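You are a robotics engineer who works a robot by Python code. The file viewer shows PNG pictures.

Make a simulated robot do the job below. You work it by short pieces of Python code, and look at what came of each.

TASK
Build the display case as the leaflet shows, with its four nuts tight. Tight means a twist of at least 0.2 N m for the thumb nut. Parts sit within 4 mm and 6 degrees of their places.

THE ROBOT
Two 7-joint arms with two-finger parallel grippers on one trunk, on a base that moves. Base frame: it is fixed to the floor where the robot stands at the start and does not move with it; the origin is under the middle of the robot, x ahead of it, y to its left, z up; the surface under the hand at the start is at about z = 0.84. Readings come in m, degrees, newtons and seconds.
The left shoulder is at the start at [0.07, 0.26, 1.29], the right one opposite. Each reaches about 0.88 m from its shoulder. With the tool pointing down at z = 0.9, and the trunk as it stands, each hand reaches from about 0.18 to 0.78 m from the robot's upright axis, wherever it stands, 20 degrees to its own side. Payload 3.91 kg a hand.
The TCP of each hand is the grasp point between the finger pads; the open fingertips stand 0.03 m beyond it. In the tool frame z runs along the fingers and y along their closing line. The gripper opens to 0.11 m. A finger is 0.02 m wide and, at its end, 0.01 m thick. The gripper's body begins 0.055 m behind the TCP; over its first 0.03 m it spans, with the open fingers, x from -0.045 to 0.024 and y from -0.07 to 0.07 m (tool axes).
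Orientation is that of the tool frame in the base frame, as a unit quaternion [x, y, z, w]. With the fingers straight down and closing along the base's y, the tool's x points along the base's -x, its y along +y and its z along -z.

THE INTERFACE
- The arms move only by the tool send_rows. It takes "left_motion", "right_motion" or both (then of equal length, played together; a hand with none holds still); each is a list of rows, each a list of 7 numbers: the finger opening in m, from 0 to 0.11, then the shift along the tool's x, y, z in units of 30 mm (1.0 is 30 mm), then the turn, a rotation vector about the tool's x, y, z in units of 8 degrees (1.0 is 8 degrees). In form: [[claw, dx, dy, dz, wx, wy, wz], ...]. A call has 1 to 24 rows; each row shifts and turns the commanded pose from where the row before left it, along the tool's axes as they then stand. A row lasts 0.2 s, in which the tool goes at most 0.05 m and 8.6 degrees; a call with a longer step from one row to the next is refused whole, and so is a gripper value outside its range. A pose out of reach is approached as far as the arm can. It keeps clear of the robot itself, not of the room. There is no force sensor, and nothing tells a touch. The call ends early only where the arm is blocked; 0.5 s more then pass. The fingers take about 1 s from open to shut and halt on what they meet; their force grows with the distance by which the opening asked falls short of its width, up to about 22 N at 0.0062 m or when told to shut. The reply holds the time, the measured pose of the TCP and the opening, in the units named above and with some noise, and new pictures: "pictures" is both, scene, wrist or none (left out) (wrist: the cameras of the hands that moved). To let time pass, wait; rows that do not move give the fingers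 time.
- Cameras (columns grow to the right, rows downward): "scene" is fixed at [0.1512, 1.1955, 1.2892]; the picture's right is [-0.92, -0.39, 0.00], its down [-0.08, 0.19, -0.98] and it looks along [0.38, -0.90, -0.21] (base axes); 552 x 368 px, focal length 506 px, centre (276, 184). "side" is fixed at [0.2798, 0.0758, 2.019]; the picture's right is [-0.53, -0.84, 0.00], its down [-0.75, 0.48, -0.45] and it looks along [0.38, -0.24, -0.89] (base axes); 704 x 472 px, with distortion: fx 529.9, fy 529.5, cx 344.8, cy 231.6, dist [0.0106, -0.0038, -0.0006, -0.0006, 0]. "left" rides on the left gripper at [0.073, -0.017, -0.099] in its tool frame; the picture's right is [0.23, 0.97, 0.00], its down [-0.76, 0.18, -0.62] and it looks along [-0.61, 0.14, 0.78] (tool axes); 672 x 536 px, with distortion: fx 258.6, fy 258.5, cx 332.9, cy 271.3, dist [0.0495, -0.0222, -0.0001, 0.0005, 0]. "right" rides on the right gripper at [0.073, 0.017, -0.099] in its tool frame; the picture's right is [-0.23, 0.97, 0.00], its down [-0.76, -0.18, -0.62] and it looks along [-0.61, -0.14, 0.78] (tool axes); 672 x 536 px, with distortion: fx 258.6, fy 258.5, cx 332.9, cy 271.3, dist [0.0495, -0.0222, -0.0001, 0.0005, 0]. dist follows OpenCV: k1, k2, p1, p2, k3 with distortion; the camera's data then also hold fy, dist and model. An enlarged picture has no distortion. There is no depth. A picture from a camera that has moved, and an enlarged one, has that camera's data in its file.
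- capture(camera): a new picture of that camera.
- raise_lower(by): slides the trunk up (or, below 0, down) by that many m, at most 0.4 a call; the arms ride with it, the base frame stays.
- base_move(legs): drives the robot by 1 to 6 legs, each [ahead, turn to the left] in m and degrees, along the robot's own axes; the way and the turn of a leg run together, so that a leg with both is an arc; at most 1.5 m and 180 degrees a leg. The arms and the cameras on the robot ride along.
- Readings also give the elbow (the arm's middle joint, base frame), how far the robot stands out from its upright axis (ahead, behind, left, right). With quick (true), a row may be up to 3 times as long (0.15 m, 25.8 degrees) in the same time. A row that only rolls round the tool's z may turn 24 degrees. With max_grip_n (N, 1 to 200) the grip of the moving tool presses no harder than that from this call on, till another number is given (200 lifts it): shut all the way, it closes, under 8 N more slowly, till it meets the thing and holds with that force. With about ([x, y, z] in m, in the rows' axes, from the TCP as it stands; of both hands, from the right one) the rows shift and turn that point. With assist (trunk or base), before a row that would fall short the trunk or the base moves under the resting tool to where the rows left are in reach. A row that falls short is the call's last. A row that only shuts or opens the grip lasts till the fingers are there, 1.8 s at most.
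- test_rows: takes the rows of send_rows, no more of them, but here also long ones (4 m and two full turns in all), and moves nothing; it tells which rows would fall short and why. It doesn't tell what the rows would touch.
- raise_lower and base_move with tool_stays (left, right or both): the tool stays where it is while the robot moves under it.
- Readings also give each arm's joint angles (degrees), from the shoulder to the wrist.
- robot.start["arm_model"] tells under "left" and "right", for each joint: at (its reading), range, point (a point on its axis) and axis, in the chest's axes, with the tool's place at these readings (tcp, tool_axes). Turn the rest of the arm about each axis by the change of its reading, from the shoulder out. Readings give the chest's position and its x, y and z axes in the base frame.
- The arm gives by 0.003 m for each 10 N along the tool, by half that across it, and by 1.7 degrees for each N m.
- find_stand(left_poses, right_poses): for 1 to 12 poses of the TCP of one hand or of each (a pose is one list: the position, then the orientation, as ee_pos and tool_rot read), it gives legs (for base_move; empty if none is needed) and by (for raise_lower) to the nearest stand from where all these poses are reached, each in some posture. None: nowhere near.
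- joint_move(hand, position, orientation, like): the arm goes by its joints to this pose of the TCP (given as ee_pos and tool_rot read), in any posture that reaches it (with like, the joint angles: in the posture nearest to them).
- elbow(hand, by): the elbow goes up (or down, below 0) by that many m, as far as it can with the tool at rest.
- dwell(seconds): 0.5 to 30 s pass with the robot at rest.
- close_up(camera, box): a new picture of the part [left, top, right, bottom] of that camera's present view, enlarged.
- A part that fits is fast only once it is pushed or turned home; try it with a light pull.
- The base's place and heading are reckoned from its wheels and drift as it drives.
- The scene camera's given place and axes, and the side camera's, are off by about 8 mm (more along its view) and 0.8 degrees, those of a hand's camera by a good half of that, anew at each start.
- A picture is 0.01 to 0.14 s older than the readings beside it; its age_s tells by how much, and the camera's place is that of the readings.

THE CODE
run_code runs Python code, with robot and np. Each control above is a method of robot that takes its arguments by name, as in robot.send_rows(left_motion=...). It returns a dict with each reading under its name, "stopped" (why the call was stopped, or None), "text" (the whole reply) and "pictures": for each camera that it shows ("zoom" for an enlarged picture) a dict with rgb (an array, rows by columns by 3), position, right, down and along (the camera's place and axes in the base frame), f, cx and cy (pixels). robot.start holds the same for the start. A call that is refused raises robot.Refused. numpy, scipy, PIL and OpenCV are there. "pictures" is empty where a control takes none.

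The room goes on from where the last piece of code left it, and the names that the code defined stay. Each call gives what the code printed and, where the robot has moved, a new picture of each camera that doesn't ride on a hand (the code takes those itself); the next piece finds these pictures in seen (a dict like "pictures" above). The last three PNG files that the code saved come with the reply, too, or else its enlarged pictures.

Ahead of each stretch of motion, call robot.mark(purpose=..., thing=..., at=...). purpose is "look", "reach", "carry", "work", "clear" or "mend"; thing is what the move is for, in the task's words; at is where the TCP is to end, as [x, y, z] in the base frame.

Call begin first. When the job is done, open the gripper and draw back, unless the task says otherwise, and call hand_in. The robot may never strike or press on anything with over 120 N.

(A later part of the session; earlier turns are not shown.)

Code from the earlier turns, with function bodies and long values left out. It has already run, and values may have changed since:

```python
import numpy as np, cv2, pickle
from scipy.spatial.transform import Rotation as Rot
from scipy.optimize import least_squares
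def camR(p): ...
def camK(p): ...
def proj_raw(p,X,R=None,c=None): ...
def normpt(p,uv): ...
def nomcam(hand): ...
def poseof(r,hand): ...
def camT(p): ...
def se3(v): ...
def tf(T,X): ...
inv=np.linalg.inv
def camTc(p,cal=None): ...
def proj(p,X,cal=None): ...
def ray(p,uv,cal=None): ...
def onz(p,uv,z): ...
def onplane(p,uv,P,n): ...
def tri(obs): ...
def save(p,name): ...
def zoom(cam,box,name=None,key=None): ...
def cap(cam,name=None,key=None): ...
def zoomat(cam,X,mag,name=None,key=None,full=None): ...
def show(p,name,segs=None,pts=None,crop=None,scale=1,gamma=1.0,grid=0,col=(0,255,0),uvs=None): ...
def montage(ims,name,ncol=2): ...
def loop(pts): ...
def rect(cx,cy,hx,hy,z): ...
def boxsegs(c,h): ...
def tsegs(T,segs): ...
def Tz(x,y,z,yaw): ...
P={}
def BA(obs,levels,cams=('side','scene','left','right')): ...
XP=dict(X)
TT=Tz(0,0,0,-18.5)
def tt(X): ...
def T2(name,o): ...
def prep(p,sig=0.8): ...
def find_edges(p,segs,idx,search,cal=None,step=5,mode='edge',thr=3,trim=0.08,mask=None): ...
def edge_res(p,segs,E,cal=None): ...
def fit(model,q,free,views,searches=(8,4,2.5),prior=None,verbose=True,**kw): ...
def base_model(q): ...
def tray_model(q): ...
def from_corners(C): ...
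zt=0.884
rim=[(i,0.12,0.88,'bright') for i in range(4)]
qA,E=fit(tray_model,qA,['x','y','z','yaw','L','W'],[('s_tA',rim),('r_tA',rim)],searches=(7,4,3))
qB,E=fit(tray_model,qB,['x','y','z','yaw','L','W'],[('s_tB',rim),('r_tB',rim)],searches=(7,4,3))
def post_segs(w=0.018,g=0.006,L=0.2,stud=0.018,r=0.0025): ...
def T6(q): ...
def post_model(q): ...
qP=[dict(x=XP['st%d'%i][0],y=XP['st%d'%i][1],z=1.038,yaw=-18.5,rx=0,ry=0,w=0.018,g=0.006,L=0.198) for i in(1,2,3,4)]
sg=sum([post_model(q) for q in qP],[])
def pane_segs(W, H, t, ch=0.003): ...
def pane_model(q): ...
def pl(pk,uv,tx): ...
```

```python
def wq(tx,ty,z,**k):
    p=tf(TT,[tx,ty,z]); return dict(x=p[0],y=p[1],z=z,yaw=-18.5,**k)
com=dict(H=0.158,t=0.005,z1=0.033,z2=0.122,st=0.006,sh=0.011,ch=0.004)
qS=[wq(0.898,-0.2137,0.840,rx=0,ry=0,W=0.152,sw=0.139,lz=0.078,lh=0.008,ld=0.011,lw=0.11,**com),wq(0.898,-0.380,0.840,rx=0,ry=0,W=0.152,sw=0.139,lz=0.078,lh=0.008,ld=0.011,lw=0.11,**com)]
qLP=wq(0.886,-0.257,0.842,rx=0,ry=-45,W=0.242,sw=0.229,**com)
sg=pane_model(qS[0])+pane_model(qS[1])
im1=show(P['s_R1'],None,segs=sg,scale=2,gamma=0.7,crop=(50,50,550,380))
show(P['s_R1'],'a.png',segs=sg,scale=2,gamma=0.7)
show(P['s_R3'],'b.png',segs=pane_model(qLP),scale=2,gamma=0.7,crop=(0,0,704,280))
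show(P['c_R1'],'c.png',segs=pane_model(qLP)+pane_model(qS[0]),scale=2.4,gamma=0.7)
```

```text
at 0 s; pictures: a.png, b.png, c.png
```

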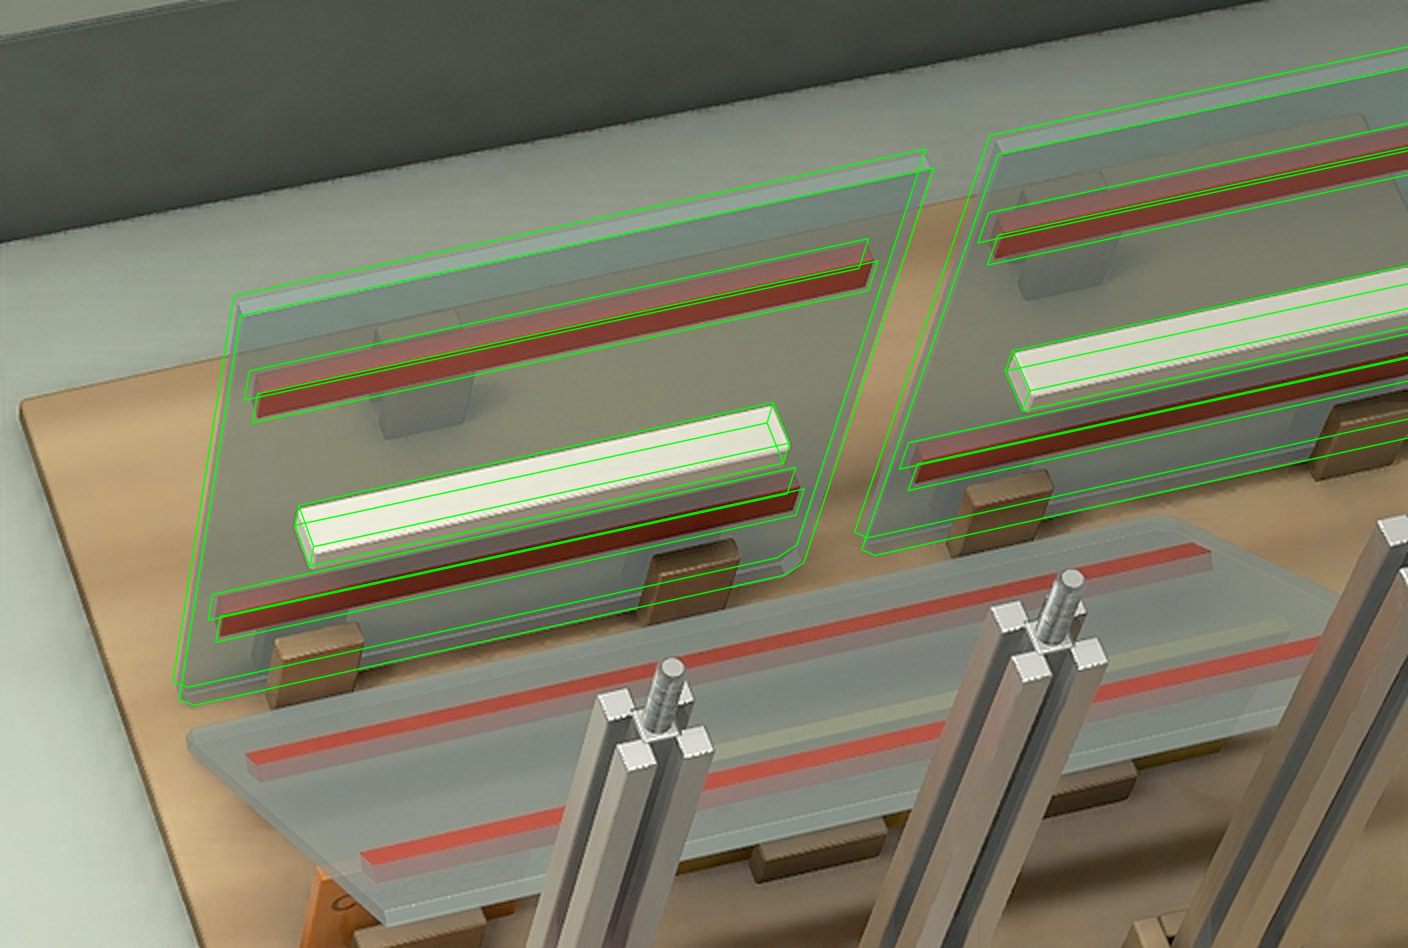

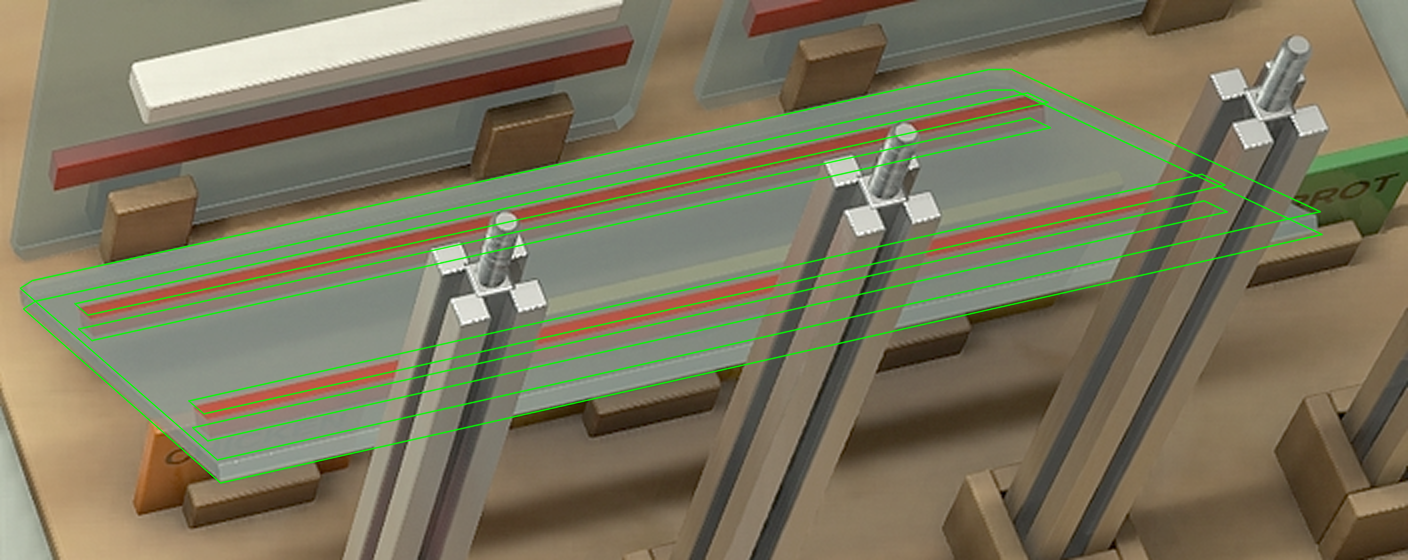

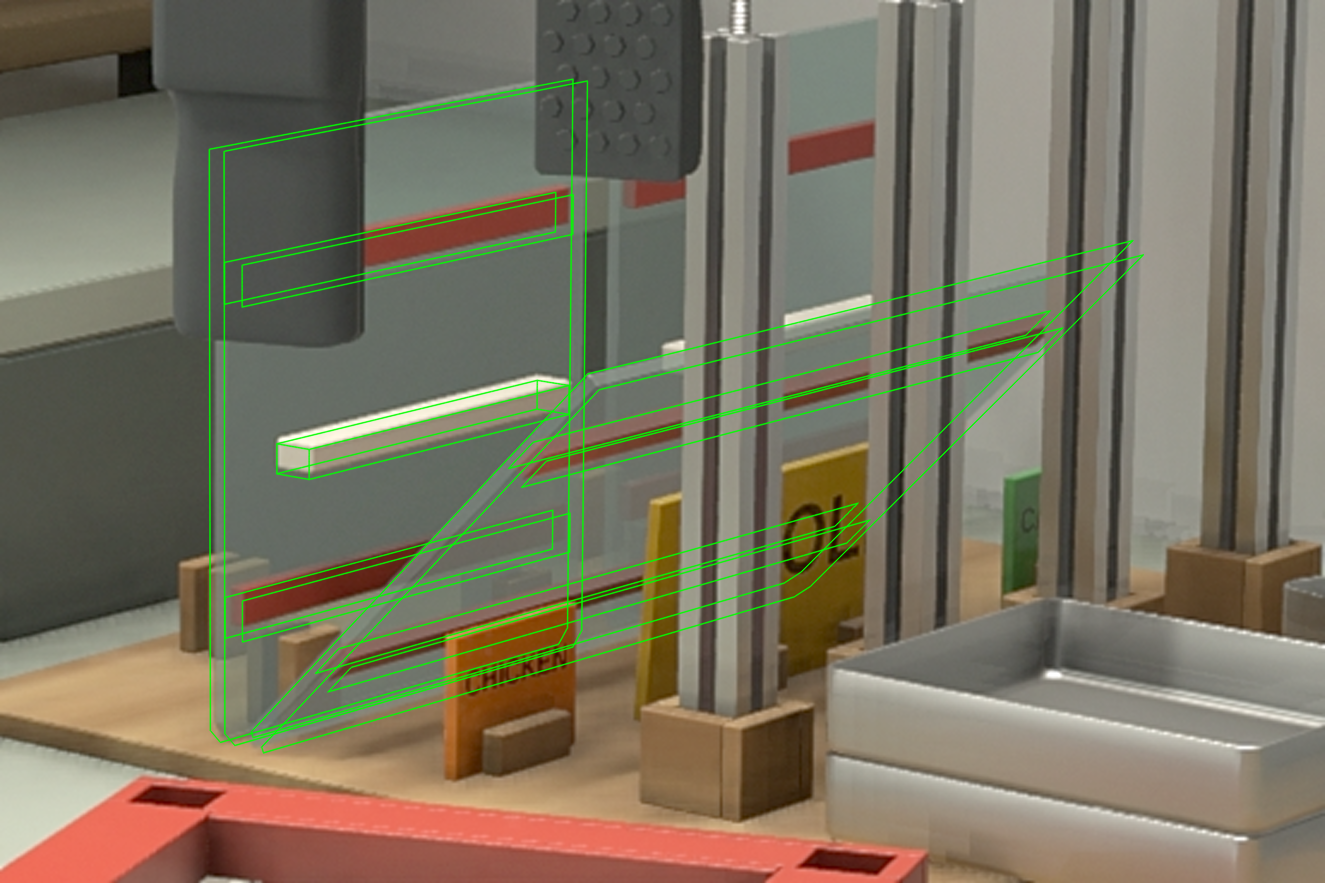

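```python
com=dict(H=0.158,t=0.004,z1=0.033,z2=0.123,st=0.0045,sh=0.010,ch=0.004)
for q in qS: q.update(com); q.update(W=0.150,sw=0.136)
qLP.update(com); qLP.update(W=0.240,sw=0.226)
zoomat('side',tf(TT,[0.9,-0.214,0.92]),6,key='s_sp0');zoomat('side',tf(TT,[0.9,-0.38,0.92]),6,key='s_sp1');zoomat('side',tf(TT,[0.83,-0.257,0.9]),6,key='s_lp')
def lp_model(q):
    S=pane_model(q)
    return S
# side panes: top edges, front stripes, ledge
idx=[9,3,(2,.05,.9),(10,.05,.9),12,13,15,20,21,23,(33,.1,.9),(35,.1,.9),32,34,(31,.1,.9)]
for i in(0,1):
    qS[i],E=fit(pane_model,qS[i],['x','y','ry','yaw','H','W','z1','z2','sw','lz','lw','ld'],[('s_sp%d'%i,idx)]+([('c_R1',[(4,0.55,0.95),(33,.1,.9),(35,.1,.9),(31,.1,.9),(20,.05,.5),(22,.5,.95)])] if i==0 else []),searches=(4,3,2),prior=dict(x=0.001,y=0.002,ry=1,yaw=1,H=0.001,z1=0.001,z2=0.001,lz=0.001))
    print(tt([qS[i]['x'],qS[i]['y'],qS[i]['z']]))
qLP,E=fit(pane_model,qLP,['x','y','z','ry','yaw','H'],[('s_lp',[6,3,9,4,(8,0.05,0.5),16,18,24,26]),('c_LP',[10,4,(9,0.02,0.1),15,23,(12,0.7,0.98),(20,0.9,0.98)])],searches=(4,3,2),prior=dict(H=0.0005))
TL=T6(qLP); print('LP corners',tt(tf(TL,[(-0.002,0,0),(0.002,0,0),(-0.002,0,qLP['H']),(0.002,0,qLP['H']),(0,0,qLP['H']/2)])))
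T2('ysign top left front',[('c_LP',(395.5,156)),('r_LP',(484.7,309.5))])
T2('ysign top left back',[('c_LP',(387.5,155)),('r_LP',(485.5,313.5))])
T2('ysign bot left front',[('c_LP',(385,305)),('r_LP',(477.5,233))])
T2('osign top left front',[('c_LP',(257,246)),('s_LP',(196,335))])
T2('osign bot left front',[('c_LP',(257,343)),('s_LP',(188.5,404))])
T2('osign top right front',[('c_LP',(336.5,224)),('r_LP',(541.5,287))])
T2('osign bot right front',[('c_LP',(336,319)),('r_LP',(535,237))])
print(pl('r_LP',[(190.5,288),(210.5,214)],0.829),pl('r_LP',[(136,257),(150.5,208)],0.83))
show(P['s_lp'],'a.png',segs=pane_model(qLP),scale=2,gamma=0.7,crop=(0,100,704,380))
show(P['c_LP'],'b.png',segs=pane_model(qLP),scale=2,gamma=0.7)
```

```text
{'x': 0.7827, 'y': -0.4862, 'ry': -0.2547, 'yaw': -18.4149, 'H': 0.1601, 'W': 0.1503, 'z1': 0.0365, 'z2': 0.1253, 'sw': 0.1369, 'lz': 0.0791, 'lw': 0.11, 'ld': 0.0112}
   [('s_sp0', 427, 0.26), ('c_R1', 89, 0.57)]
[ 0.8965 -0.2128  0.84  ]
{'x': 0.7311, 'y': -0.646, 'ry': -0.3062, 'yaw': -18.3676, 'H': 0.1578, 'W': 0.1509, 'z1': 0.0336, 'z2': 0.1229, 'sw': 0.1374, 'lz': 0.0764, 'lw': 0.1104, 'ld': 0.0117}
   [('s_sp1', 426, 0.23)]
[ 0.8982 -0.3806  0.84  ]
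{'x': 0.7582, 'y': -0.523, 'z': 0.8443, 'ry': -45.1289, 'yaw': -18.3952, 'H': 0.1571}
   [('s_lp', 380, 0.38), ('c_LP', 36, 0.71)]
LP corners [[ 0.8835 -0.2554  0.8429]
 [ 0.8863 -0.2554  0.8458]
 [ 0.7722 -0.2556  0.9538]
 [ 0.775  -0.2556  0.9566]
 [ 0.8293 -0.2555  0.8998]]
ysign top left front [ 0.7065 -0.4758  0.9015] table [ 0.821  -0.2271  0.9015] [0.3 0.3]
ysign top left back [ 0.7097 -0.4759  0.9014] table [ 0.824  -0.2262  0.9014] [0.1 0.1]
ysign bot left front [ 0.7107 -0.4767  0.8417] table [ 0.8253 -0.2266  0.8417] [0.8 0.8]
osign top left front [ 0.7373 -0.4016  0.8796] table [ 0.8266 -0.1469  0.8796] [1.4 1.4]
osign bot left front [ 0.7349 -0.4003  0.842 ] table [ 0.8239 -0.1464  0.842 ] [0.2 0.2]
osign top right front [ 0.7206 -0.4481  0.8791] table [ 0.8255 -0.1963  0.8791] [0.2 0.2]
osign bot right front [ 0.7205 -0.4475  0.8419] table [ 0.8253 -0.1958  0.8419] [0.5 0.5]
[[ 0.829  -0.3678  0.8936]
 [ 0.829  -0.3668  0.8395]] [[ 0.83   -0.398   0.8742]
 [ 0.83   -0.3984  0.8372]]
at 0 s; pictures: a.png, b.png
```

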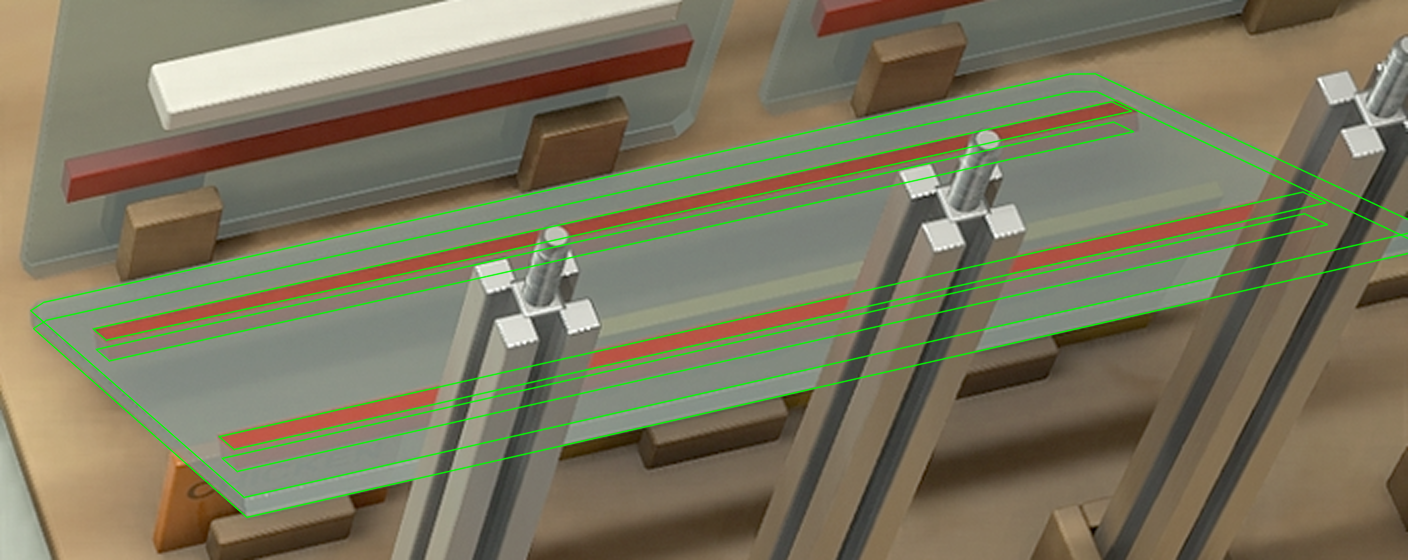

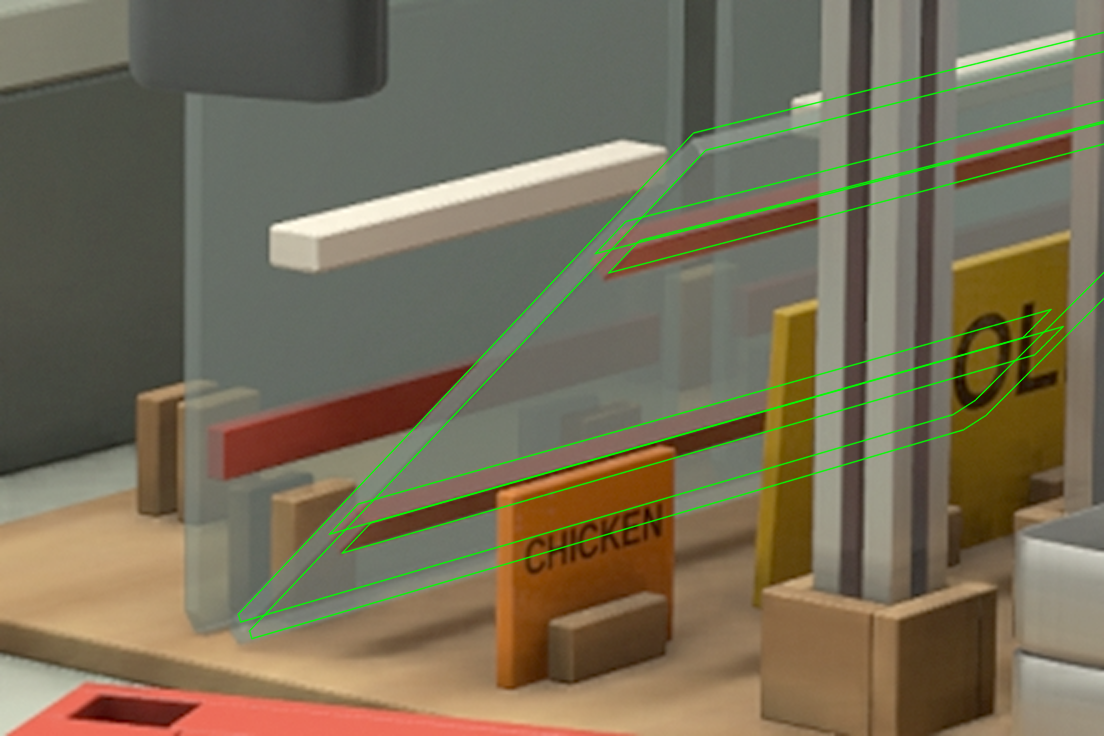

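```python
zoomat('side',[0.99,0.2,0.86],5,'a.png',key='s_lid'); zoomat('side',[0.83,0.305,0.86],5,'b.png',key='s_shelf')
zoomat('scene',[0.99,0.2,0.86],4,key='c_lid'); zoomat('scene',[0.83,0.305,0.86],4,key='c_shelf')
montage([show(P['c_lid'],None,gamma=0.6,scale=2,crop=(0,60,552,300)),show(P['c_shelf'],None,gamma=0.7,scale=2,crop=(0,60,552,330))],'c.png',1)
show(P['s_lid'],'a.png',gamma=0.7); show(P['s_shelf'],'b.png',gamma=1.0)
```

```text
at 0 s; pictures: c.png, a.png, b.png
```

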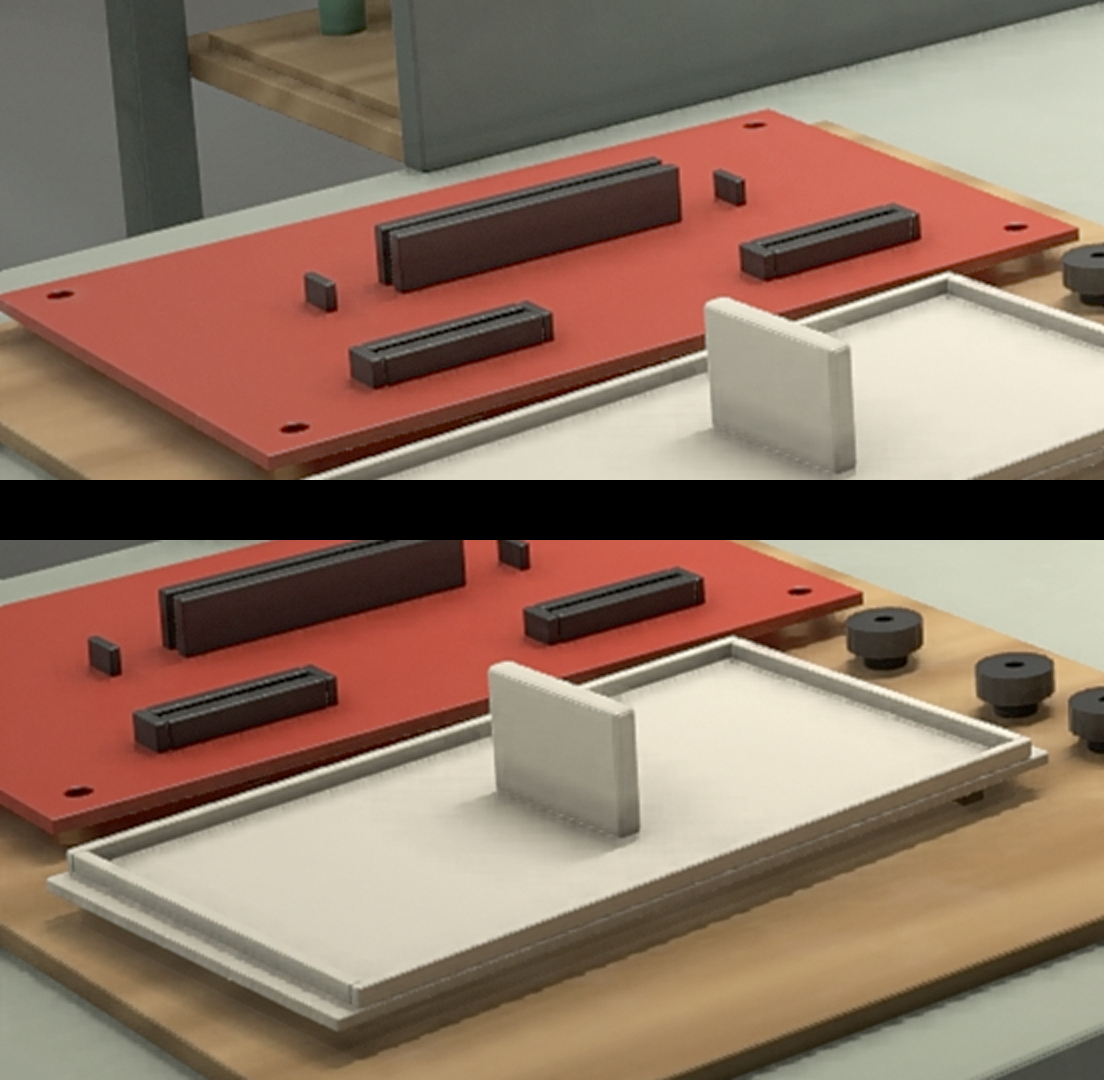

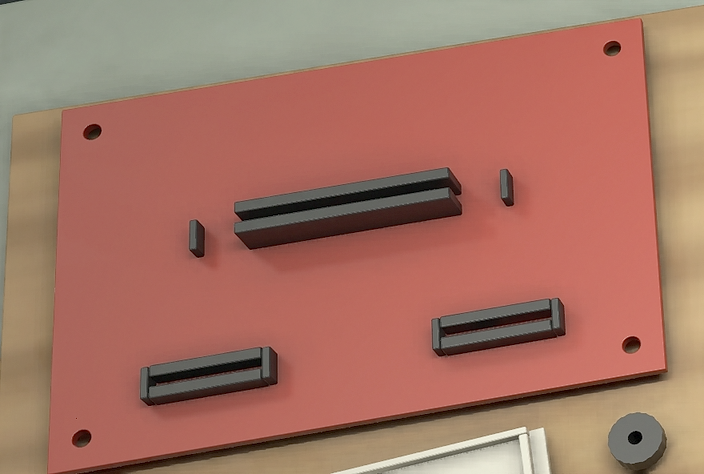

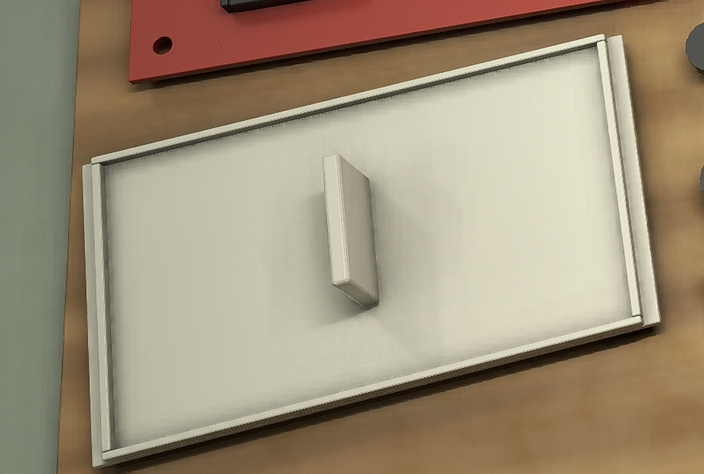

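```python
def cs(u,v,top=True): return (u/2-0.25,(v-(0 if top else 540))/2+60-0.25)
a=T2('lid FL',[('s_lid',(49,472)),('c_lid',cs(271,459))])
b=T2('lid FR',[('s_lid',(665,369)),('c_lid',cs(1078,229))])
c=T2('lid BR',[('s_lid',(641,18)),('c_lid',cs(770,110))])
TLID=Tz(*((a+c)/2),np.degrees(np.arctan2(*(a-b)[1::-1]))-90); print(TLID[:3,3],np.degrees(np.arctan2(TLID[1,0],TLID[0,0])))
def T3(T,name,o):
    X,e=tri([(P[a],uv) for a,uv in o]); print(name,tf(inv(T),X),(e*1e3).round(1))
T3(TLID,'rail FL top',[('s_lid',(234,233)),('c_lid',cs(400,237))])
T3(TLID,'rail FL bot',[('s_lid',(250,250)),('c_lid',cs(402,292))])
T3(TLID,'rail FR top',[('s_lid',(450,197)),('c_lid',cs(679,168))])
T3(TLID,'rail BL top',[('s_lid',(234,202)),('c_lid',cs(376,226))])
T3(TLID,'smallL FL top',[('s_lid',(140,398)),('c_lid',cs(372,364))])
T3(TLID,'smallL FR top',[('s_lid',(269,377)),('c_lid',cs(552,314))])
T3(TLID,'smallL BL top',[('s_lid',(140,368)),('c_lid',cs(349,350))])
T3(TLID,'smallR FR top',[('s_lid',(560,329)),('c_lid',cs(919,214))])
T3(TLID,'stopL F top',[('s_lid',(190,249)),('c_lid',cs(330,284))])
a=T2('sh FL',[('s_shelf',(92,466)),('c_shelf',cs(337,1022,False))])
b=T2('sh FR',[('s_shelf',(659,321)),('c_shelf',cs(1047,752,False))])
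c=T2('sh BL',[('s_shelf',(83,165)),('c_shelf',cs(47,878,False))])
TSH=Tz(*((b+c)/2),np.degrees(np.arctan2(*(a-b)[1::-1]))-90); print(TSH[:3,3],np.degrees(np.arctan2(TSH[1,0],TSH[0,0])),np.linalg.norm(a-b),np.linalg.norm(a-c))
T3(TSH,'handle FL top',[('s_shelf',(334,283)),('c_shelf',cs(617,716,False))])
T3(TSH,'handle FR top',[('s_shelf',(350,280)),('c_shelf',cs(635,710,False))])
T3(TSH,'handle BL top',[('s_shelf',(323,157)),('c_shelf',cs(488,667,False))])
T3(TSH,'handle FR bot',[('s_shelf',(379,304)),('c_shelf',cs(639,831,False))])
T3(TSH,'rim FL top',[('s_shelf',(103,458)),('c_shelf',cs(358,991,False))])
T3(TSH,'rim FL in',[('s_shelf',(112,448)),('c_shelf',cs(354,984,False))])
T3(TSH,'rim BR top',[('s_shelf',(604,35)),('c_shelf',cs(733,636,False))])
```

```text
lid FL [0.9582 0.3638 0.853 ] table [0.7933 0.649  0.853 ] [0.2 0.2]
lid FR [0.8519 0.1048 0.8536] table [0.7747 0.3697 0.8536] [0.4 0.4]
lid BR [1.0281 0.0327 0.8539] table [0.9646 0.3572 0.8539] [0.2 0.2]
[0.9932 0.1982 0.8535] -22.305927738392413
rail FL top [0.0009 0.0501 0.0208] [0.1 0.1]
rail FL bot [0.001  0.0503 0.0022] [0.8 0.8]
rail FR top [ 0.0021 -0.0496  0.0202] [0.4 0.4]
rail BL top [0.0172 0.0502 0.0207] [0.1 0.1]
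smallL FL top [-0.0704  0.0959  0.0097] [0. 0.]
smallL FR top [-0.0707  0.0376  0.0102] [0.2 0.2]
smallL BL top [-0.0556  0.096   0.0102] [0.1 0.1]
smallR FR top [-0.0705 -0.0951  0.0102] [0.6 0.6]
stopL F top [0.0013 0.0741 0.0112] [0. 0.]
sh FL [0.7983 0.4392 0.8522] table [0.6177 0.6698 0.8522] [0.4 0.4]
sh FR [0.7241 0.2071 0.8527] table [0.621  0.4261 0.8527] [0.1 0.1]
sh BL [0.9307 0.3963 0.8531] table [0.7568 0.6712 0.8531] [0.2 0.2]
[0.8274 0.3017 0.8529] -17.72024415283308 0.24368452841879623 0.1391516374376279
handle FL top [-0.0294  0.0026  0.0372] [0.2 0.2]
handle FR top [-0.0295 -0.0039  0.037 ] [0.1 0.1]
handle BL top [0.0292 0.0032 0.038 ] [0.3 0.3]
handle FR bot [-0.03   -0.003   0.0012] [0.5 0.5]
rim FL top [-0.0691  0.115   0.0051] [0.2 0.2]
rim FL in [-0.0647  0.1123  0.0043] [0.8 0.8]
rim BR top [ 0.0687 -0.1152  0.0064] [0.6 0.6]
at 0 s; pictures: none, as the robot has not moved
```

```python
z=zoom('side',[330,300,704,472],key='s_floor')
ring=[(np.array([0.284*np.cos(a),0.284*np.sin(a),h]),np.array([0.284*np.cos(a+0.2),0.284*np.sin(a+0.2),h])) for a in np.arange(-1.8,1,0.2) for h in(0,0.3)]
show(z,'a.png',gamma=0.5,segs=ring,scale=1.3)
z=zoom('scene',[330,0,552,368]); show(z,'b.png',gamma=0.6,scale=1.5)
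lib3=r'''
AM=robot.start['arm_model']
def fk(hand,q,all=False):
    m=AM[hand]; T=np.eye(4); pts=[]
    for i in range(7):
        ax=np.array(m['axis'][i]); ax=ax/np.linalg.norm(ax); p=np.array(m['point'][i])
        pts.append(tf(T,p))
        R=Rot.from_rotvec(ax*np.radians(q[i]-m['at'][i])).as_matrix(); A=np.eye(4); A[:3,:3]=R; A[:3,3]=p-R@p
        T=T@A
    E=np.eye(4); U,_,Vt=np.linalg.svd(np.array(m['tool_axes']).T); E[:3,:3]=U@Vt; E[:3,3]=m['tcp']
    return (T@E,np.array(pts)) if all else T@E
def err6(A,B): return np.r_[A[:3,3]-B[:3,3],Rot.from_matrix(A[:3,:3]@B[:3,:3].T).as_rotvec()]
def ik(hand,Tc,q0,w=0.0005):
    lo,hi=np.array(AM[hand]['range']).T; q0=np.clip(np.array(q0,float),lo+1.1,hi-1.1)
    s=least_squares(lambda q:np.r_[err6(fk(hand,q),Tc)*[1,1,1,.3,.3,.3],w*np.radians(q-q0)],q0,bounds=(lo+1,hi-1))
    return s.x,np.linalg.norm(s.fun[:6])
def down(x,y,z,yaw=0,pitch=0,roll=0):
    # yaw about base z; pitch>0 leans the fingers ahead (away from the camera side)
    T=np.eye(4); T[:3,:3]=(Rot.from_euler('z',yaw,degrees=True)*Rot.from_euler('y',180-pitch,degrees=True)*Rot.from_euler('x',roll,degrees=True)).as_matrix(); T[:3,3]=[x,y,z]; return T
'''
open('/workdir/lib3.py','w').write(lib3); exec(lib3)
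for h in('left','right'):
    print(h,np.array(AM[h]['point'][3])+[0,0,1.29],robot.start[h+'_elbow'])
    for d in(0.6,0.63,0.66,0.68):
        s=1 if h=='left' else -1
        q,e=ik(h,down(0.07+d,s*0.26,0.9-1.29),AM[h]['at']); print(d,q.round(0),round(e,4))
```

```text
left [0.2228 0.5316 1.5071] [0.2229, 0.533, 1.5039]
0.6 [-65. 146.  32.  97. -31.  11. 152.] 0.1606
0.63 [-65. 146.  32.  95. -31.  12. 151.] 0.1777
0.66 [-65. 146.  32.  93. -30.  13. 150.] 0.1956
0.68 [-65. 146.  32.  91. -30.  13. 149.] 0.208
right [ 0.2343 -0.5364  1.492 ] [0.2352, -0.5353, 1.4927]
0.6 [-65. 146.  32.  97. -31.  11. 152.] 0.1606
0.63 [-65. 146.  32.  95. -31.  12. 151.] 0.1777
0.66 [-65. 146.  32.  93. -30.  13. 150.] 0.1957
0.68 [-65. 146.  32.  91. -30.  13. 149.] 0.2081
at 0 s; pictures: a.png, b.png
```

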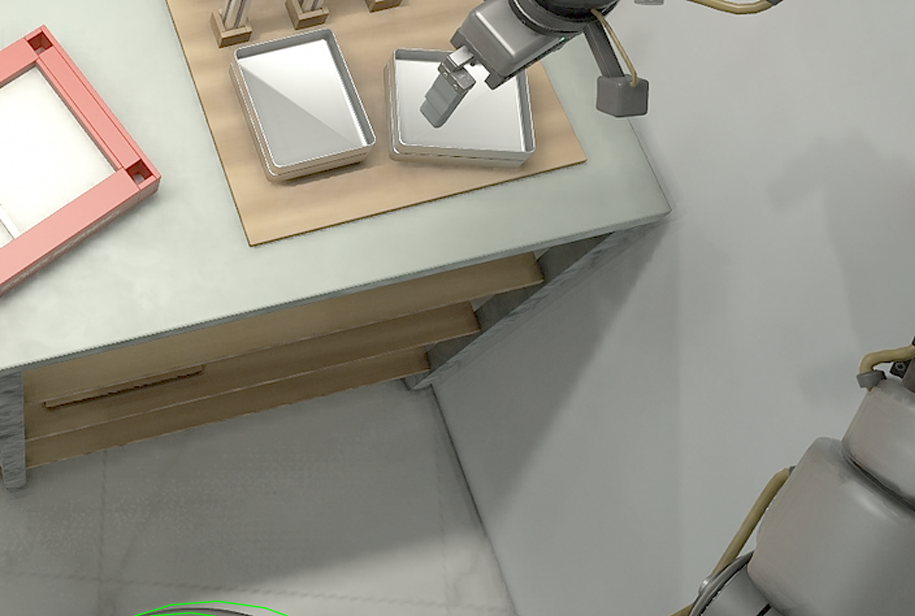

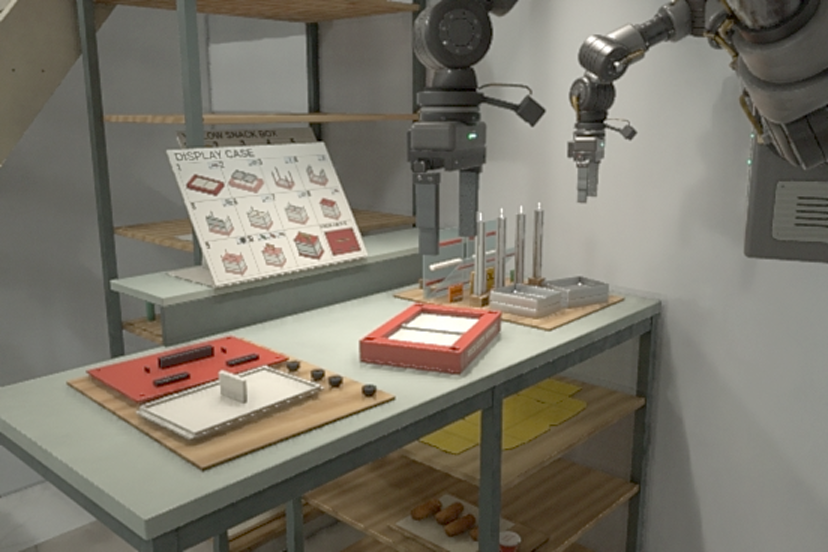

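```python
rng=np.random.default_rng(0)
def iks(hand,Tc,n=25):
    lo,hi=np.array(AM[hand]['range']).T; out=[]
    for i in range(n):
        q,e=ik(hand,Tc,rng.uniform(lo+5,hi-5),w=0.0001)
        if e<0.001: out.append(q)
    return out
for d,y,z in[(0.35,-0.26,0.9),(0.5,-0.26,1.05),(0.62,-0.4,1.0)]:
    print(d,y,z)
    L=iks('right',down(0.07+d,y,z-1.29),20)
    for q in sorted(L,key=lambda q:fk('right',q,True)[1][3][2]): print('  ',q.round(0),fk('right',q,True)[1][3]+[0,0,1.29])
def rows_between(A,B,n,g):
    rows=[]; cur=A.copy()
    rv=Rot.from_matrix(A[:3,:3].T@B[:3,:3]).as_rotvec()
    for i in range(1,n+1):
        N=np.eye(4); N[:3,:3]=A[:3,:3]@Rot.from_rotvec(rv*i/n).as_matrix(); N[:3,3]=A[:3,3]+(B[:3,3]-A[:3,3])*i/n
        D=inv(cur)@N; rows.append([g,*(D[:3,3]/0.03),*(np.degrees(Rot.from_matrix(D[:3,:3]).as_rotvec())/8)]); cur=N
    return [[float(v) for v in r] for r in rows]
A=poseof(robot.start,'right')
for tgt in[(0.56,-0.41,0.91,-18),(0.67,-0.41,1.02,-18),(0.59,-0.64,1.02,-18),(0.57,0.01,1.05,2),(0.72,-0.3,0.99,-18)]:
    print(tgt,robot.test_rows(right_motion=rows_between(A,down(*tgt),16,0.11))['text'])
```

```text
0.35 -0.26 0.9
   [ 73.  41. -93. 117. -83. -18. 165.] [ 0.3635 -0.4834  1.2002]
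   [ 101.   29. -140.  119.  -46.  -11.  171.] [ 0.4087 -0.4262  1.3314]
   [ 101.   29. -140.  119.  -46.  -11.  171.] [ 0.4088 -0.4262  1.3314]
0.5 -0.26 1.05
   [ 100.   31. -102.   88.  -83.    8.  147.] [ 0.4064 -0.4286  1.3401]
   [ 100.   31. -102.   88.  -83.    8.  147.] [ 0.4063 -0.4286  1.3401]
   [ 100.   31. -103.   89.  -83.    9.  147.] [ 0.4063 -0.4285  1.3412]
   [ 100.   31. -103.   89.  -82.    9.  147.] [ 0.4061 -0.4282  1.343 ]
   [ 109.   28. -120.   91.  -69.   16.  152.] [ 0.4024 -0.4157  1.3867]
   [ 120.  -19.  146.   95.   43.   25. -162.] [ 0.3956 -0.1501  1.4511]
0.62 -0.4 1.0
   [  57.   11.    1.   53.   14. -110.  -23.] [ 0.3974 -0.3345  1.1131]
   [  57.   11.   -0.   52.   18. -111.  -26.] [ 0.3981 -0.3347  1.1146]
   [  59.   12.   -6.   48.   35. -110.  -40.] [ 0.4038 -0.3337  1.1252]
   [  92.   14. -140.   22.  -68.   46.  107.] [ 0.4429 -0.3301  1.2807]
   [  94.   16. -142.   29.  -64.   45.  113.] [ 0.4403 -0.343   1.2949]
   [  95.   16. -143.   32.  -62.   45.  115.] [ 0.4394 -0.3465  1.2994]
   [  97.   17. -146.   36.  -57.   46.  120.] [ 0.4374 -0.3532  1.3103]
   [  97.   17. -146.   36.  -57.   46.  120.] [ 0.4374 -0.3532  1.3103]
   [  97.   17. -146.   36.  -57.   46.  120.] [ 0.4374 -0.3532  1.3103]
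(0.56, -0.41, 0.91, -18) right hand would fall short: row 14, 15, 16 (row 14: joint 1, 2 at its end (1 is at the shoulder); short by 0.012 m and 1.0 degrees; another posture of the arm reaches the last pose; with assist the robot looks for a place from which the rows are in reach)
(0.67, -0.41, 1.02, -18) right hand would fall short: row 13, 14, 15, 16 (row 13: joint 1, 2 at its end (1 is at the shoulder); short by 0.017 m and 1.0 degrees; another posture of the arm reaches the last pose; with assist the robot looks for a place from which the rows are in reach)
(0.59, -0.64, 1.02, -18) right hand would fall short: row 16 (row 16: joint 1, 2 at its end (1 is at the shoulder); short by 0.016 m and 1.0 degrees; another posture of the arm reaches the last pose; with assist the robot looks for a place from which the rows are in reach)
(0.57, 0.01, 1.05, 2) right hand would fall short: row 8, 9, 10, 11, 12, 13, 14, 15, 16 (row 8: joint 1, 2 at its end (1 is at the shoulder); short by 0.024 m and 0.0 degrees; another posture of the arm reaches the last pose; with assist the robot looks for a place from which the rows are in reach)
(0.72, -0.3, 0.99, -18) right hand would fall short: row 10, 11, 12, 13, 14, 15, 16 (row 10: joint 1, 2 at its end (1 is at the shoulder); short by 0.024 m and 1.0 degrees; another posture of the arm reaches the last pose; with assist the robot looks for a place from which the rows are in reach)
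at 0 s; pictures: scene, side
```

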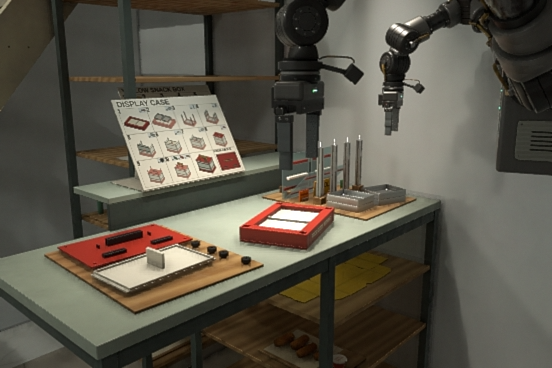

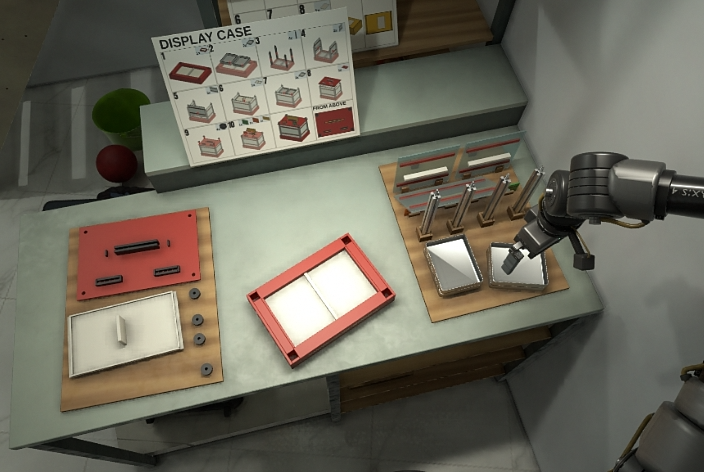

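```python
lib4=r'''
_AM={}
for h in AM:
    m=AM[h]; ax=np.array(m['axis'],float); ax/=np.linalg.norm(ax,axis=1)[:,None]
    K=np.array([[[0,-a[2],a[1]],[a[2],0,-a[0]],[-a[1],a[0],0]] for a in ax])
    E=np.eye(4); U,_,Vt=np.linalg.svd(np.array(m['tool_axes']).T); E[:3,:3]=U@Vt; E[:3,3]=m['tcp']
    _AM[h]=(ax,np.array(m['point'],float),K,K@K,np.array(m['at'],float),E,*np.array(m['range'],float).T)
def fkJ(hand,q):
    ax,pt,K,K2,at,E,lo,hi=_AM[hand]; th=np.radians(np.array(q)-at)
    Rs=np.eye(3)+np.sin(th)[:,None,None]*K+(1-np.cos(th))[:,None,None]*K2
    R=np.eye(3); t=np.zeros(3); A=np.empty((7,3)); Pp=np.empty((7,3))
    for i in range(7):
        A[i]=R@ax[i]; Pp[i]=R@pt[i]+t
        R=R@Rs[i]; t=Pp[i]-R@pt[i]
    T=np.eye(4); T[:3,:3]=R@E[:3,:3]; T[:3,3]=R@E[:3,3]+t
    d=T[:3,3]-Pp
    J=np.vstack([A[:,1]*d[:,2]-A[:,2]*d[:,1],A[:,2]*d[:,0]-A[:,0]*d[:,2],A[:,0]*d[:,1]-A[:,1]*d[:,0],A.T])
    return T,J,Pp
def rv(R): return cv2.Rodrigues(np.ascontiguousarray(R))[0].ravel()
W6=np.array([1,1,1,.3,.3,.3])
def ikf(hand,Tc,q0,it=40,m=1.0):
    lo,hi=_AM[hand][6]+m,_AM[hand][7]-m; q=np.clip(np.array(q0,float),lo,hi)
    for k in range(it):
        T,J,_=fkJ(hand,q); e=np.r_[Tc[:3,3]-T[:3,3],rv(Tc[:3,:3]@T[:3,:3].T)]*W6; n=np.linalg.norm(e)
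        if n<2e-5: break
        J=J*W6[:,None]; free=np.ones(7,bool)
        for _ in range(3):
            Jf=J*free; dq=np.degrees(Jf.T@np.linalg.solve(Jf@Jf.T+(1e-5+0.01*n*n)*np.eye(6),e))
            bad=((q<=lo)&(dq<0))|((q>=hi)&(dq>0))
            if not bad.any(): break
            free&=~bad
        q=np.clip(q+dq*min(1,20/max(np.abs(dq).max(),1e-9)),lo,hi)
    return q,n
def selfmotion(hand,Tc,q,step=4,m=1.0):
    lo,hi=_AM[hand][6]+m,_AM[hand][7]-m; out=[q]
    for sg in(1,-1):
        qq=q.copy(); prev=None
        for k in range(70):
            v=np.linalg.svd(fkJ(hand,qq)[1])[2][-1]
            if prev is None: v=v*np.sign(v[np.argmax(np.abs(v))])*sg
            elif v@prev<0: v=-v
            prev=v; qn=qq+v*step
            if (qn<lo).any() or (qn>hi).any(): break
            qq,e=ikf(hand,Tc,qn,m=m)
            if e>1e-3: break
            out=out+[qq] if sg==1 else [qq]+out
    return np.array(out)
'''
open('/workdir/lib4.py','w').write(lib4); exec(lib4)
def scan(hand,Tw,stand,seeds):
    Tch=Tz(*stand); Tc=inv(Tch)@Tw; s=''
    for nm,sd in seeds.items():
        best=None
        for q7 in(-120,0,120):
            q,e=ikf(hand,Tc,list(sd)+[q7],it=60)
            if e<1e-3 and abs(q[2]-sd[2])<70 and abs(q[1]-sd[1])<55: best=q;break
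        if best is None: s+=' | %s: none'%nm; continue
        Q=selfmotion(hand,Tc,best); el=np.array([tt(tf(Tch,fkJ(hand,q)[2][3])) for q in Q])
        s+=' | %s: q3 %d..%d q4 %d q7 %d..%d ety %.2f..%.2f'%(nm,Q[:,2].min(),Q[:,2].max(),Q[:,3].mean(),Q[:,6].min(),Q[:,6].max(),el[:,1].min(),el[:,1].max())
    return s
seeds={'up':(100,30,-125,90,-60,10),'dn':(40,15,0,70,0,-100)}
tasksR={'trayA':down(0.559,-0.41,0.91,161.6),'trayB':down(0.51,-0.485,0.90,143.5),'trayB2':down(0.438,-0.584,0.90,143.5),'wellL':down(0.657,-0.05,0.91,181.8),'wellR':down(0.66,-0.167,0.91,181.8),
'post1':down(0.666,-0.409,1.02,161.6),'post4':down(0.59,-0.639,1.02,161.6),'post4up':down(0.59,-0.639,1.08,161.6),
'sFR':down(0.582,-0.237,1.06,181.8),'sBL':down(0.735,0.019,1.06,181.8),'sFL':down(0.574,0.014,1.06,181.8),
'sp1':down(0.783,-0.486,0.99,71.6),'sp2':down(0.731,-0.646,0.99,251.6),'sp2up':down(0.731,-0.646,1.15,251.6),
'insL':down(0.655,0.016,1.21,181.8),'insR':down(0.66,-0.234,1.21,181.8),'LP':down(0.66,-0.49,0.95,71.6,0,45),'LP2':down(0.66,-0.49,0.95,251.6,0,-45),'insF':down(0.578,-0.11,1.21,91.8),
'shtray':down(0.72,-0.05,0.99,91.8),'shtrayup':down(0.72,-0.05,1.12,91.8),'green':down(0.649,-0.663,0.89,71.6),'lidsign':down(0.59,-0.18,1.09,91.8)}
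print(down(0,0,0,71.6,0,45)[:3,2],down(0,0,0,251.6,0,-45)[:3,2])
for zc in(1.29,1.42):
    print('chest',zc)
    for k,Tw in tasksR.items(): print('%9s'%k,scan('right',Tw,(0.22,0.08,zc,0),seeds))
```

```text
[ 0.671  -0.2232 -0.7071] [ 0.671  -0.2232 -0.7071]
chest 1.29
    trayA  | up: q3 -145..-51 q4 117 q7 -36..-32 ety -0.40..-0.38 | dn: none
    trayB  | up: none | dn: none
   trayB2  | up: none | dn: none
    wellL  | up: q3 -144..-97 q4 110 q7 -3..7 ety -0.06..0.03 | dn: none
    wellR  | up: q3 -143..-94 q4 114 q7 -17..-9 ety -0.18..-0.10 | dn: none
    post1  | up: q3 -145..-106 q4 106 q7 -34..-30 ety -0.35..-0.32 | dn: none
    post4  | up: q3 -144..-125 q4 71 q7 -83..-80 ety -0.40..-0.40 | dn: none
  post4up  | up: none | dn: none
      sFR  | up: q3 -145..-103 q4 141 q7 -6..-3 ety -0.27..-0.23 | dn: none
      sBL  | up: q3 -144..-99 q4 96 q7 -7..11 ety 0.02..0.08 | dn: none
      sFL  | up: q3 -144..-94 q4 131 q7 31..32 ety 0.02..0.11 | dn: none
      sp1  | up: q3 -145..-100 q4 59 q7 21..40 ety -0.26..-0.24 | dn: none
      sp2  | up: none | dn: q3 0..39 q4 32 q7 2..120 ety -0.29..-0.22
    sp2up  | up: none | dn: q3 -20..-15 q4 7 q7 -1..-1 ety -0.22..-0.21
     insL  | up: q3 -145..-93 q4 112 q7 8..23 ety -0.02..0.03 | dn: none
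     insR  | up: q3 -144..-112 q4 120 q7 -20..-17 ety -0.24..-0.21 | dn: none
       LP  | up: none | dn: q3 39..40 q4 113 q7 169..170 ety -0.10..-0.09
      LP2  | up: none | dn: q3 37..121 q4 115 q7 -10..57 ety -0.10..0.04
     insF  | up: q3 -143..-87 q4 137 q7 104..107 ety -0.16..-0.11 | dn: none
   shtray  | up: q3 -145..-97 q4 103 q7 79..94 ety -0.05..0.03 | dn: none
 shtrayup  | up: q3 -145..-98 q4 106 q7 83..96 ety -0.06..0.01 | dn: none
    green  | up: q3 -144..-86 q4 28 q7 -24..18 ety -0.32..-0.26 | dn: q3 -30..51 q4 37 q7 -168..-45 ety -0.32..-0.24
  lidsign  | up: q3 -144..-99 q4 141 q7 93..97 ety -0.21..-0.15 | dn: none
chest 1.42
    trayA  | up: q3 -145..-18 q4 100 q7 -60..-37 ety -0.37..-0.33 | dn: q3 3..52 q4 102 q7 122..169 ety -0.21..-0.07
    trayB  | up: q3 -145..5 q4 94 q7 -62..-32 ety -0.41..-0.37 | dn: q3 16..59 q4 95 q7 117..169 ety -0.23..-0.11
   trayB2  | up: q3 -143..30 q4 83 q7 -89..-48 ety -0.43..-0.38 | dn: q3 41..81 q4 84 q7 91..169 ety -0.24..-0.17
    wellL  | up: q3 -143..-83 q4 92 q7 -26..-2 ety -0.07..0.03 | dn: q3 -24..18 q4 94 q7 -169..-119 ety -0.04..0.07
    wellR  | up: q3 -145..-72 q4 96 q7 -40..-17 ety -0.18..-0.08 | dn: q3 6..35 q4 97 q7 -170..-142 ety -0.03..0.05
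    post1  | up: q3 -143..-66 q4 95 q7 -46..-32 ety -0.34..-0.30 | dn: none
    post4  | up: q3 -143..-33 q4 62 q7 -97..-72 ety -0.39..-0.38 | dn: q3 27..65 q4 72 q7 102..170 ety -0.27..-0.22
  post4up  | up: q3 -143..-62 q4 67 q7 -88..-77 ety -0.40..-0.39 | dn: none
      sFR  | up: q3 -145..-97 q4 131 q7 -13..-13 ety -0.27..-0.20 | dn: none
      sBL  | up: q3 -145..-96 q4 89 q7 -15..7 ety 0.02..0.10 | dn: none
      sFL  | up: q3 -144..-103 q4 122 q7 22..28 ety 0.02..0.13 | dn: none
      sp1  | up: q3 -145..34 q4 37 q7 -79..45 ety -0.22..-0.15 | dn: q3 -87..34 q4 41 q7 -170..9 ety -0.22..-0.11
      sp2  | up: none | dn: q3 16..29 q4 17 q7 39..84 ety -0.26..-0.23
    sp2up  | up: none | dn: q3 0..41 q4 33 q7 0..123 ety -0.29..-0.22
     insL  | up: q3 -145..-95 q4 115 q7 11..22 ety 0.00..0.08 | dn: none
     insR  | up: q3 -144..-105 q4 124 q7 -17..-14 ety -0.24..-0.20 | dn: none
       LP  | up: q3 -143..60 q4 99 q7 -78..19 ety -0.41..-0.11 | dn: q3 -145..106 q4 98 q7 -170..20 ety -0.41..0.04
      LP2  | up: q3 -143..-94 q4 99 q7 -170..-159 ety -0.40..-0.37 | dn: none
     insF  | up: q3 -144..-94 q4 141 q7 106..111 ety -0.13..-0.05 | dn: none
   shtray  | up: q3 -145..-89 q4 90 q7 65..87 ety -0.05..0.04 | dn: none
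 shtrayup  | up: q3 -145..-97 q4 103 q7 79..94 ety -0.05..0.03 | dn: none
    green  | up: none | dn: q3 37..37 q4 11 q7 -124..-124 ety -0.27..-0.27
  lidsign  | up: q3 -145..-100 q4 134 q7 89..90 ety -0.20..-0.12 | dn: none
at 0 s; pictures: none, as the robot has not moved
```

```python
print('table edge',tt(onz(P['s_T'],[(38,380),(400,292),(700,224)],0.834)),tt(onz(P['s_T2'],[(628,397),(330,464)],0.834)))
print('wall floor',tt(onz(P['s_floor'],[(433/1.3,390/1.3),(517/1.3,612/1.3)],0)))
print('mid leg foot',tt(onz(P['s_floor'],[(5/1.3,488/1.3),(24/1.3,487/1.3)],0)), 'low shelf',tt(onz(P['s_floor'],[(28/1.3,468/1.3),(425/1.3,372/1.3)],0.15)))
def sweep(hand,stand,q0,q1):
    Tch=Tz(*stand)
    for s in np.linspace(0,1,9):
        q=q0+(q1-q0)*s; T,J,Pp=fkJ(hand,q); W=Tch@T
        print('  %.2f'%s,'elbow',tt(tf(Tch,Pp[3])).round(3),'wrist',tt(tf(Tch,Pp[5])).round(3),'tcp',tt(W[:3,3]).round(3),'z',W[:3,2].round(2))
q0=np.array(AM['right']['at'])
for stand,tg in[((0.21,0.061,1.40,1.5),down(0.559,-0.41,1.12,161.6)),((0.21,0.061,1.40,1.5),down(0.62,-0.25,1.15,161.6))]:
    q1,e=ikf('right',inv(Tz(*stand))@tg,[100,30,-120,100,-60,10,-30]); print(q1.round(0),e); sweep('right',stand,q0,q1)
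```

```text
table edge [[0.5078 0.8005 0.834 ]
 [0.5056 0.6121 0.834 ]
 [0.501  0.4509 0.834 ]] [[ 0.4791 -0.5245  0.834 ]
 [ 0.4837 -0.3679  0.834 ]]
wall floor [[ 0.476  -0.5271  0.    ]
 [ 0.1595 -0.5252  0.    ]]
mid leg foot [[0.499  0.1359 0.    ]
 [0.4935 0.1086 0.    ]] low shelf [[ 0.4975  0.1009  0.15  ]
 [ 0.4849 -0.4746  0.15  ]]
[ 120.   79. -128.  128.  -80.   -1.  -23.] 5.382539916459471e-07
  0.00 elbow [ 0.583 -0.299  1.602] wrist [ 0.749 -0.152  1.426] tcp [ 0.749 -0.151  1.236] z [ 0.  0. -1.]
  0.12 elbow [ 0.517 -0.359  1.604] wrist [ 0.716 -0.244  1.443] tcp [ 0.729 -0.248  1.253] z [ 0.06 -0.05 -1.  ]
  0.25 elbow [ 0.462 -0.408  1.575] wrist [ 0.675 -0.31   1.426] tcp [ 0.692 -0.308  1.236] z [ 0.08 -0.02 -1.  ]
  0.38 elbow [ 0.43  -0.442  1.524] wrist [ 0.644 -0.341  1.385] tcp [ 0.657 -0.326  1.196] z [ 0.09  0.06 -0.99]
  0.50 elbow [ 0.424 -0.459  1.469] wrist [ 0.63  -0.338  1.338] tcp [ 0.636 -0.307  1.151] z [ 0.08  0.14 -0.99]
  0.62 elbow [ 0.443 -0.459  1.422] wrist [ 0.632 -0.311  1.302] tcp [ 0.629 -0.27   1.116] z [ 0.05  0.21 -0.98]
  0.75 elbow [ 0.477 -0.448  1.397] wrist [ 0.642 -0.272  1.285] tcp [ 0.632 -0.232  1.1  ] z [ 0.02  0.21 -0.98]
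  0.88 elbow [ 0.516 -0.43   1.4  ] wrist [ 0.653 -0.235  1.289] tcp [ 0.643 -0.209  1.101] z [-0.    0.14 -0.99]
  1.00 elbow [ 0.545 -0.411  1.429] wrist [ 0.66  -0.212  1.31 ] tcp [ 0.66  -0.211  1.12 ] z [ 0. -0. -1.]
[ 113.   50. -119.  132.  -72.    3.    9.] 6.079371010804535e-08
  0.00 elbow [ 0.583 -0.299  1.602] wrist [ 0.749 -0.152  1.426] tcp [ 0.749 -0.151  1.236] z [ 0.  0. -1.]
  0.12 elbow [ 0.52  -0.372  1.584] wrist [ 0.715 -0.246  1.424] tcp [ 0.723 -0.235  1.235] z [ 0.06  0.04 -1.  ]
  0.25 elbow [ 0.477 -0.423  1.53 ] wrist [ 0.68  -0.296  1.386] tcp [ 0.688 -0.264  1.199] z [ 0.09  0.15 -0.98]
  0.38 elbow [ 0.466 -0.447  1.461] wrist [ 0.662 -0.297  1.331] tcp [ 0.663 -0.239  1.15 ] z [ 0.1   0.29 -0.95]
  0.50 elbow [ 0.49  -0.442  1.398] wrist [ 0.661 -0.255  1.287] tcp [ 0.649 -0.177  1.114] z [ 0.07  0.41 -0.91]
  0.62 elbow [ 0.539 -0.413  1.362] wrist [ 0.668 -0.19   1.268] tcp [ 0.641 -0.106  1.1  ] z [ 0.    0.46 -0.89]
  0.75 elbow [ 0.597 -0.368  1.365] wrist [ 0.673 -0.122  1.276] tcp [ 0.636 -0.051  1.103] z [-0.06  0.41 -0.91]
  0.88 elbow [ 0.644 -0.315  1.41 ] wrist [ 0.672 -0.069  1.302] tcp [ 0.643 -0.028  1.119] z [-0.08  0.25 -0.96]
  1.00 elbow [ 0.663 -0.264  1.488] wrist [ 0.667 -0.04   1.34 ] tcp [ 0.667 -0.04   1.15 ] z [-0. -0. -1.]
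at 0 s; pictures: none, as the robot has not moved
```

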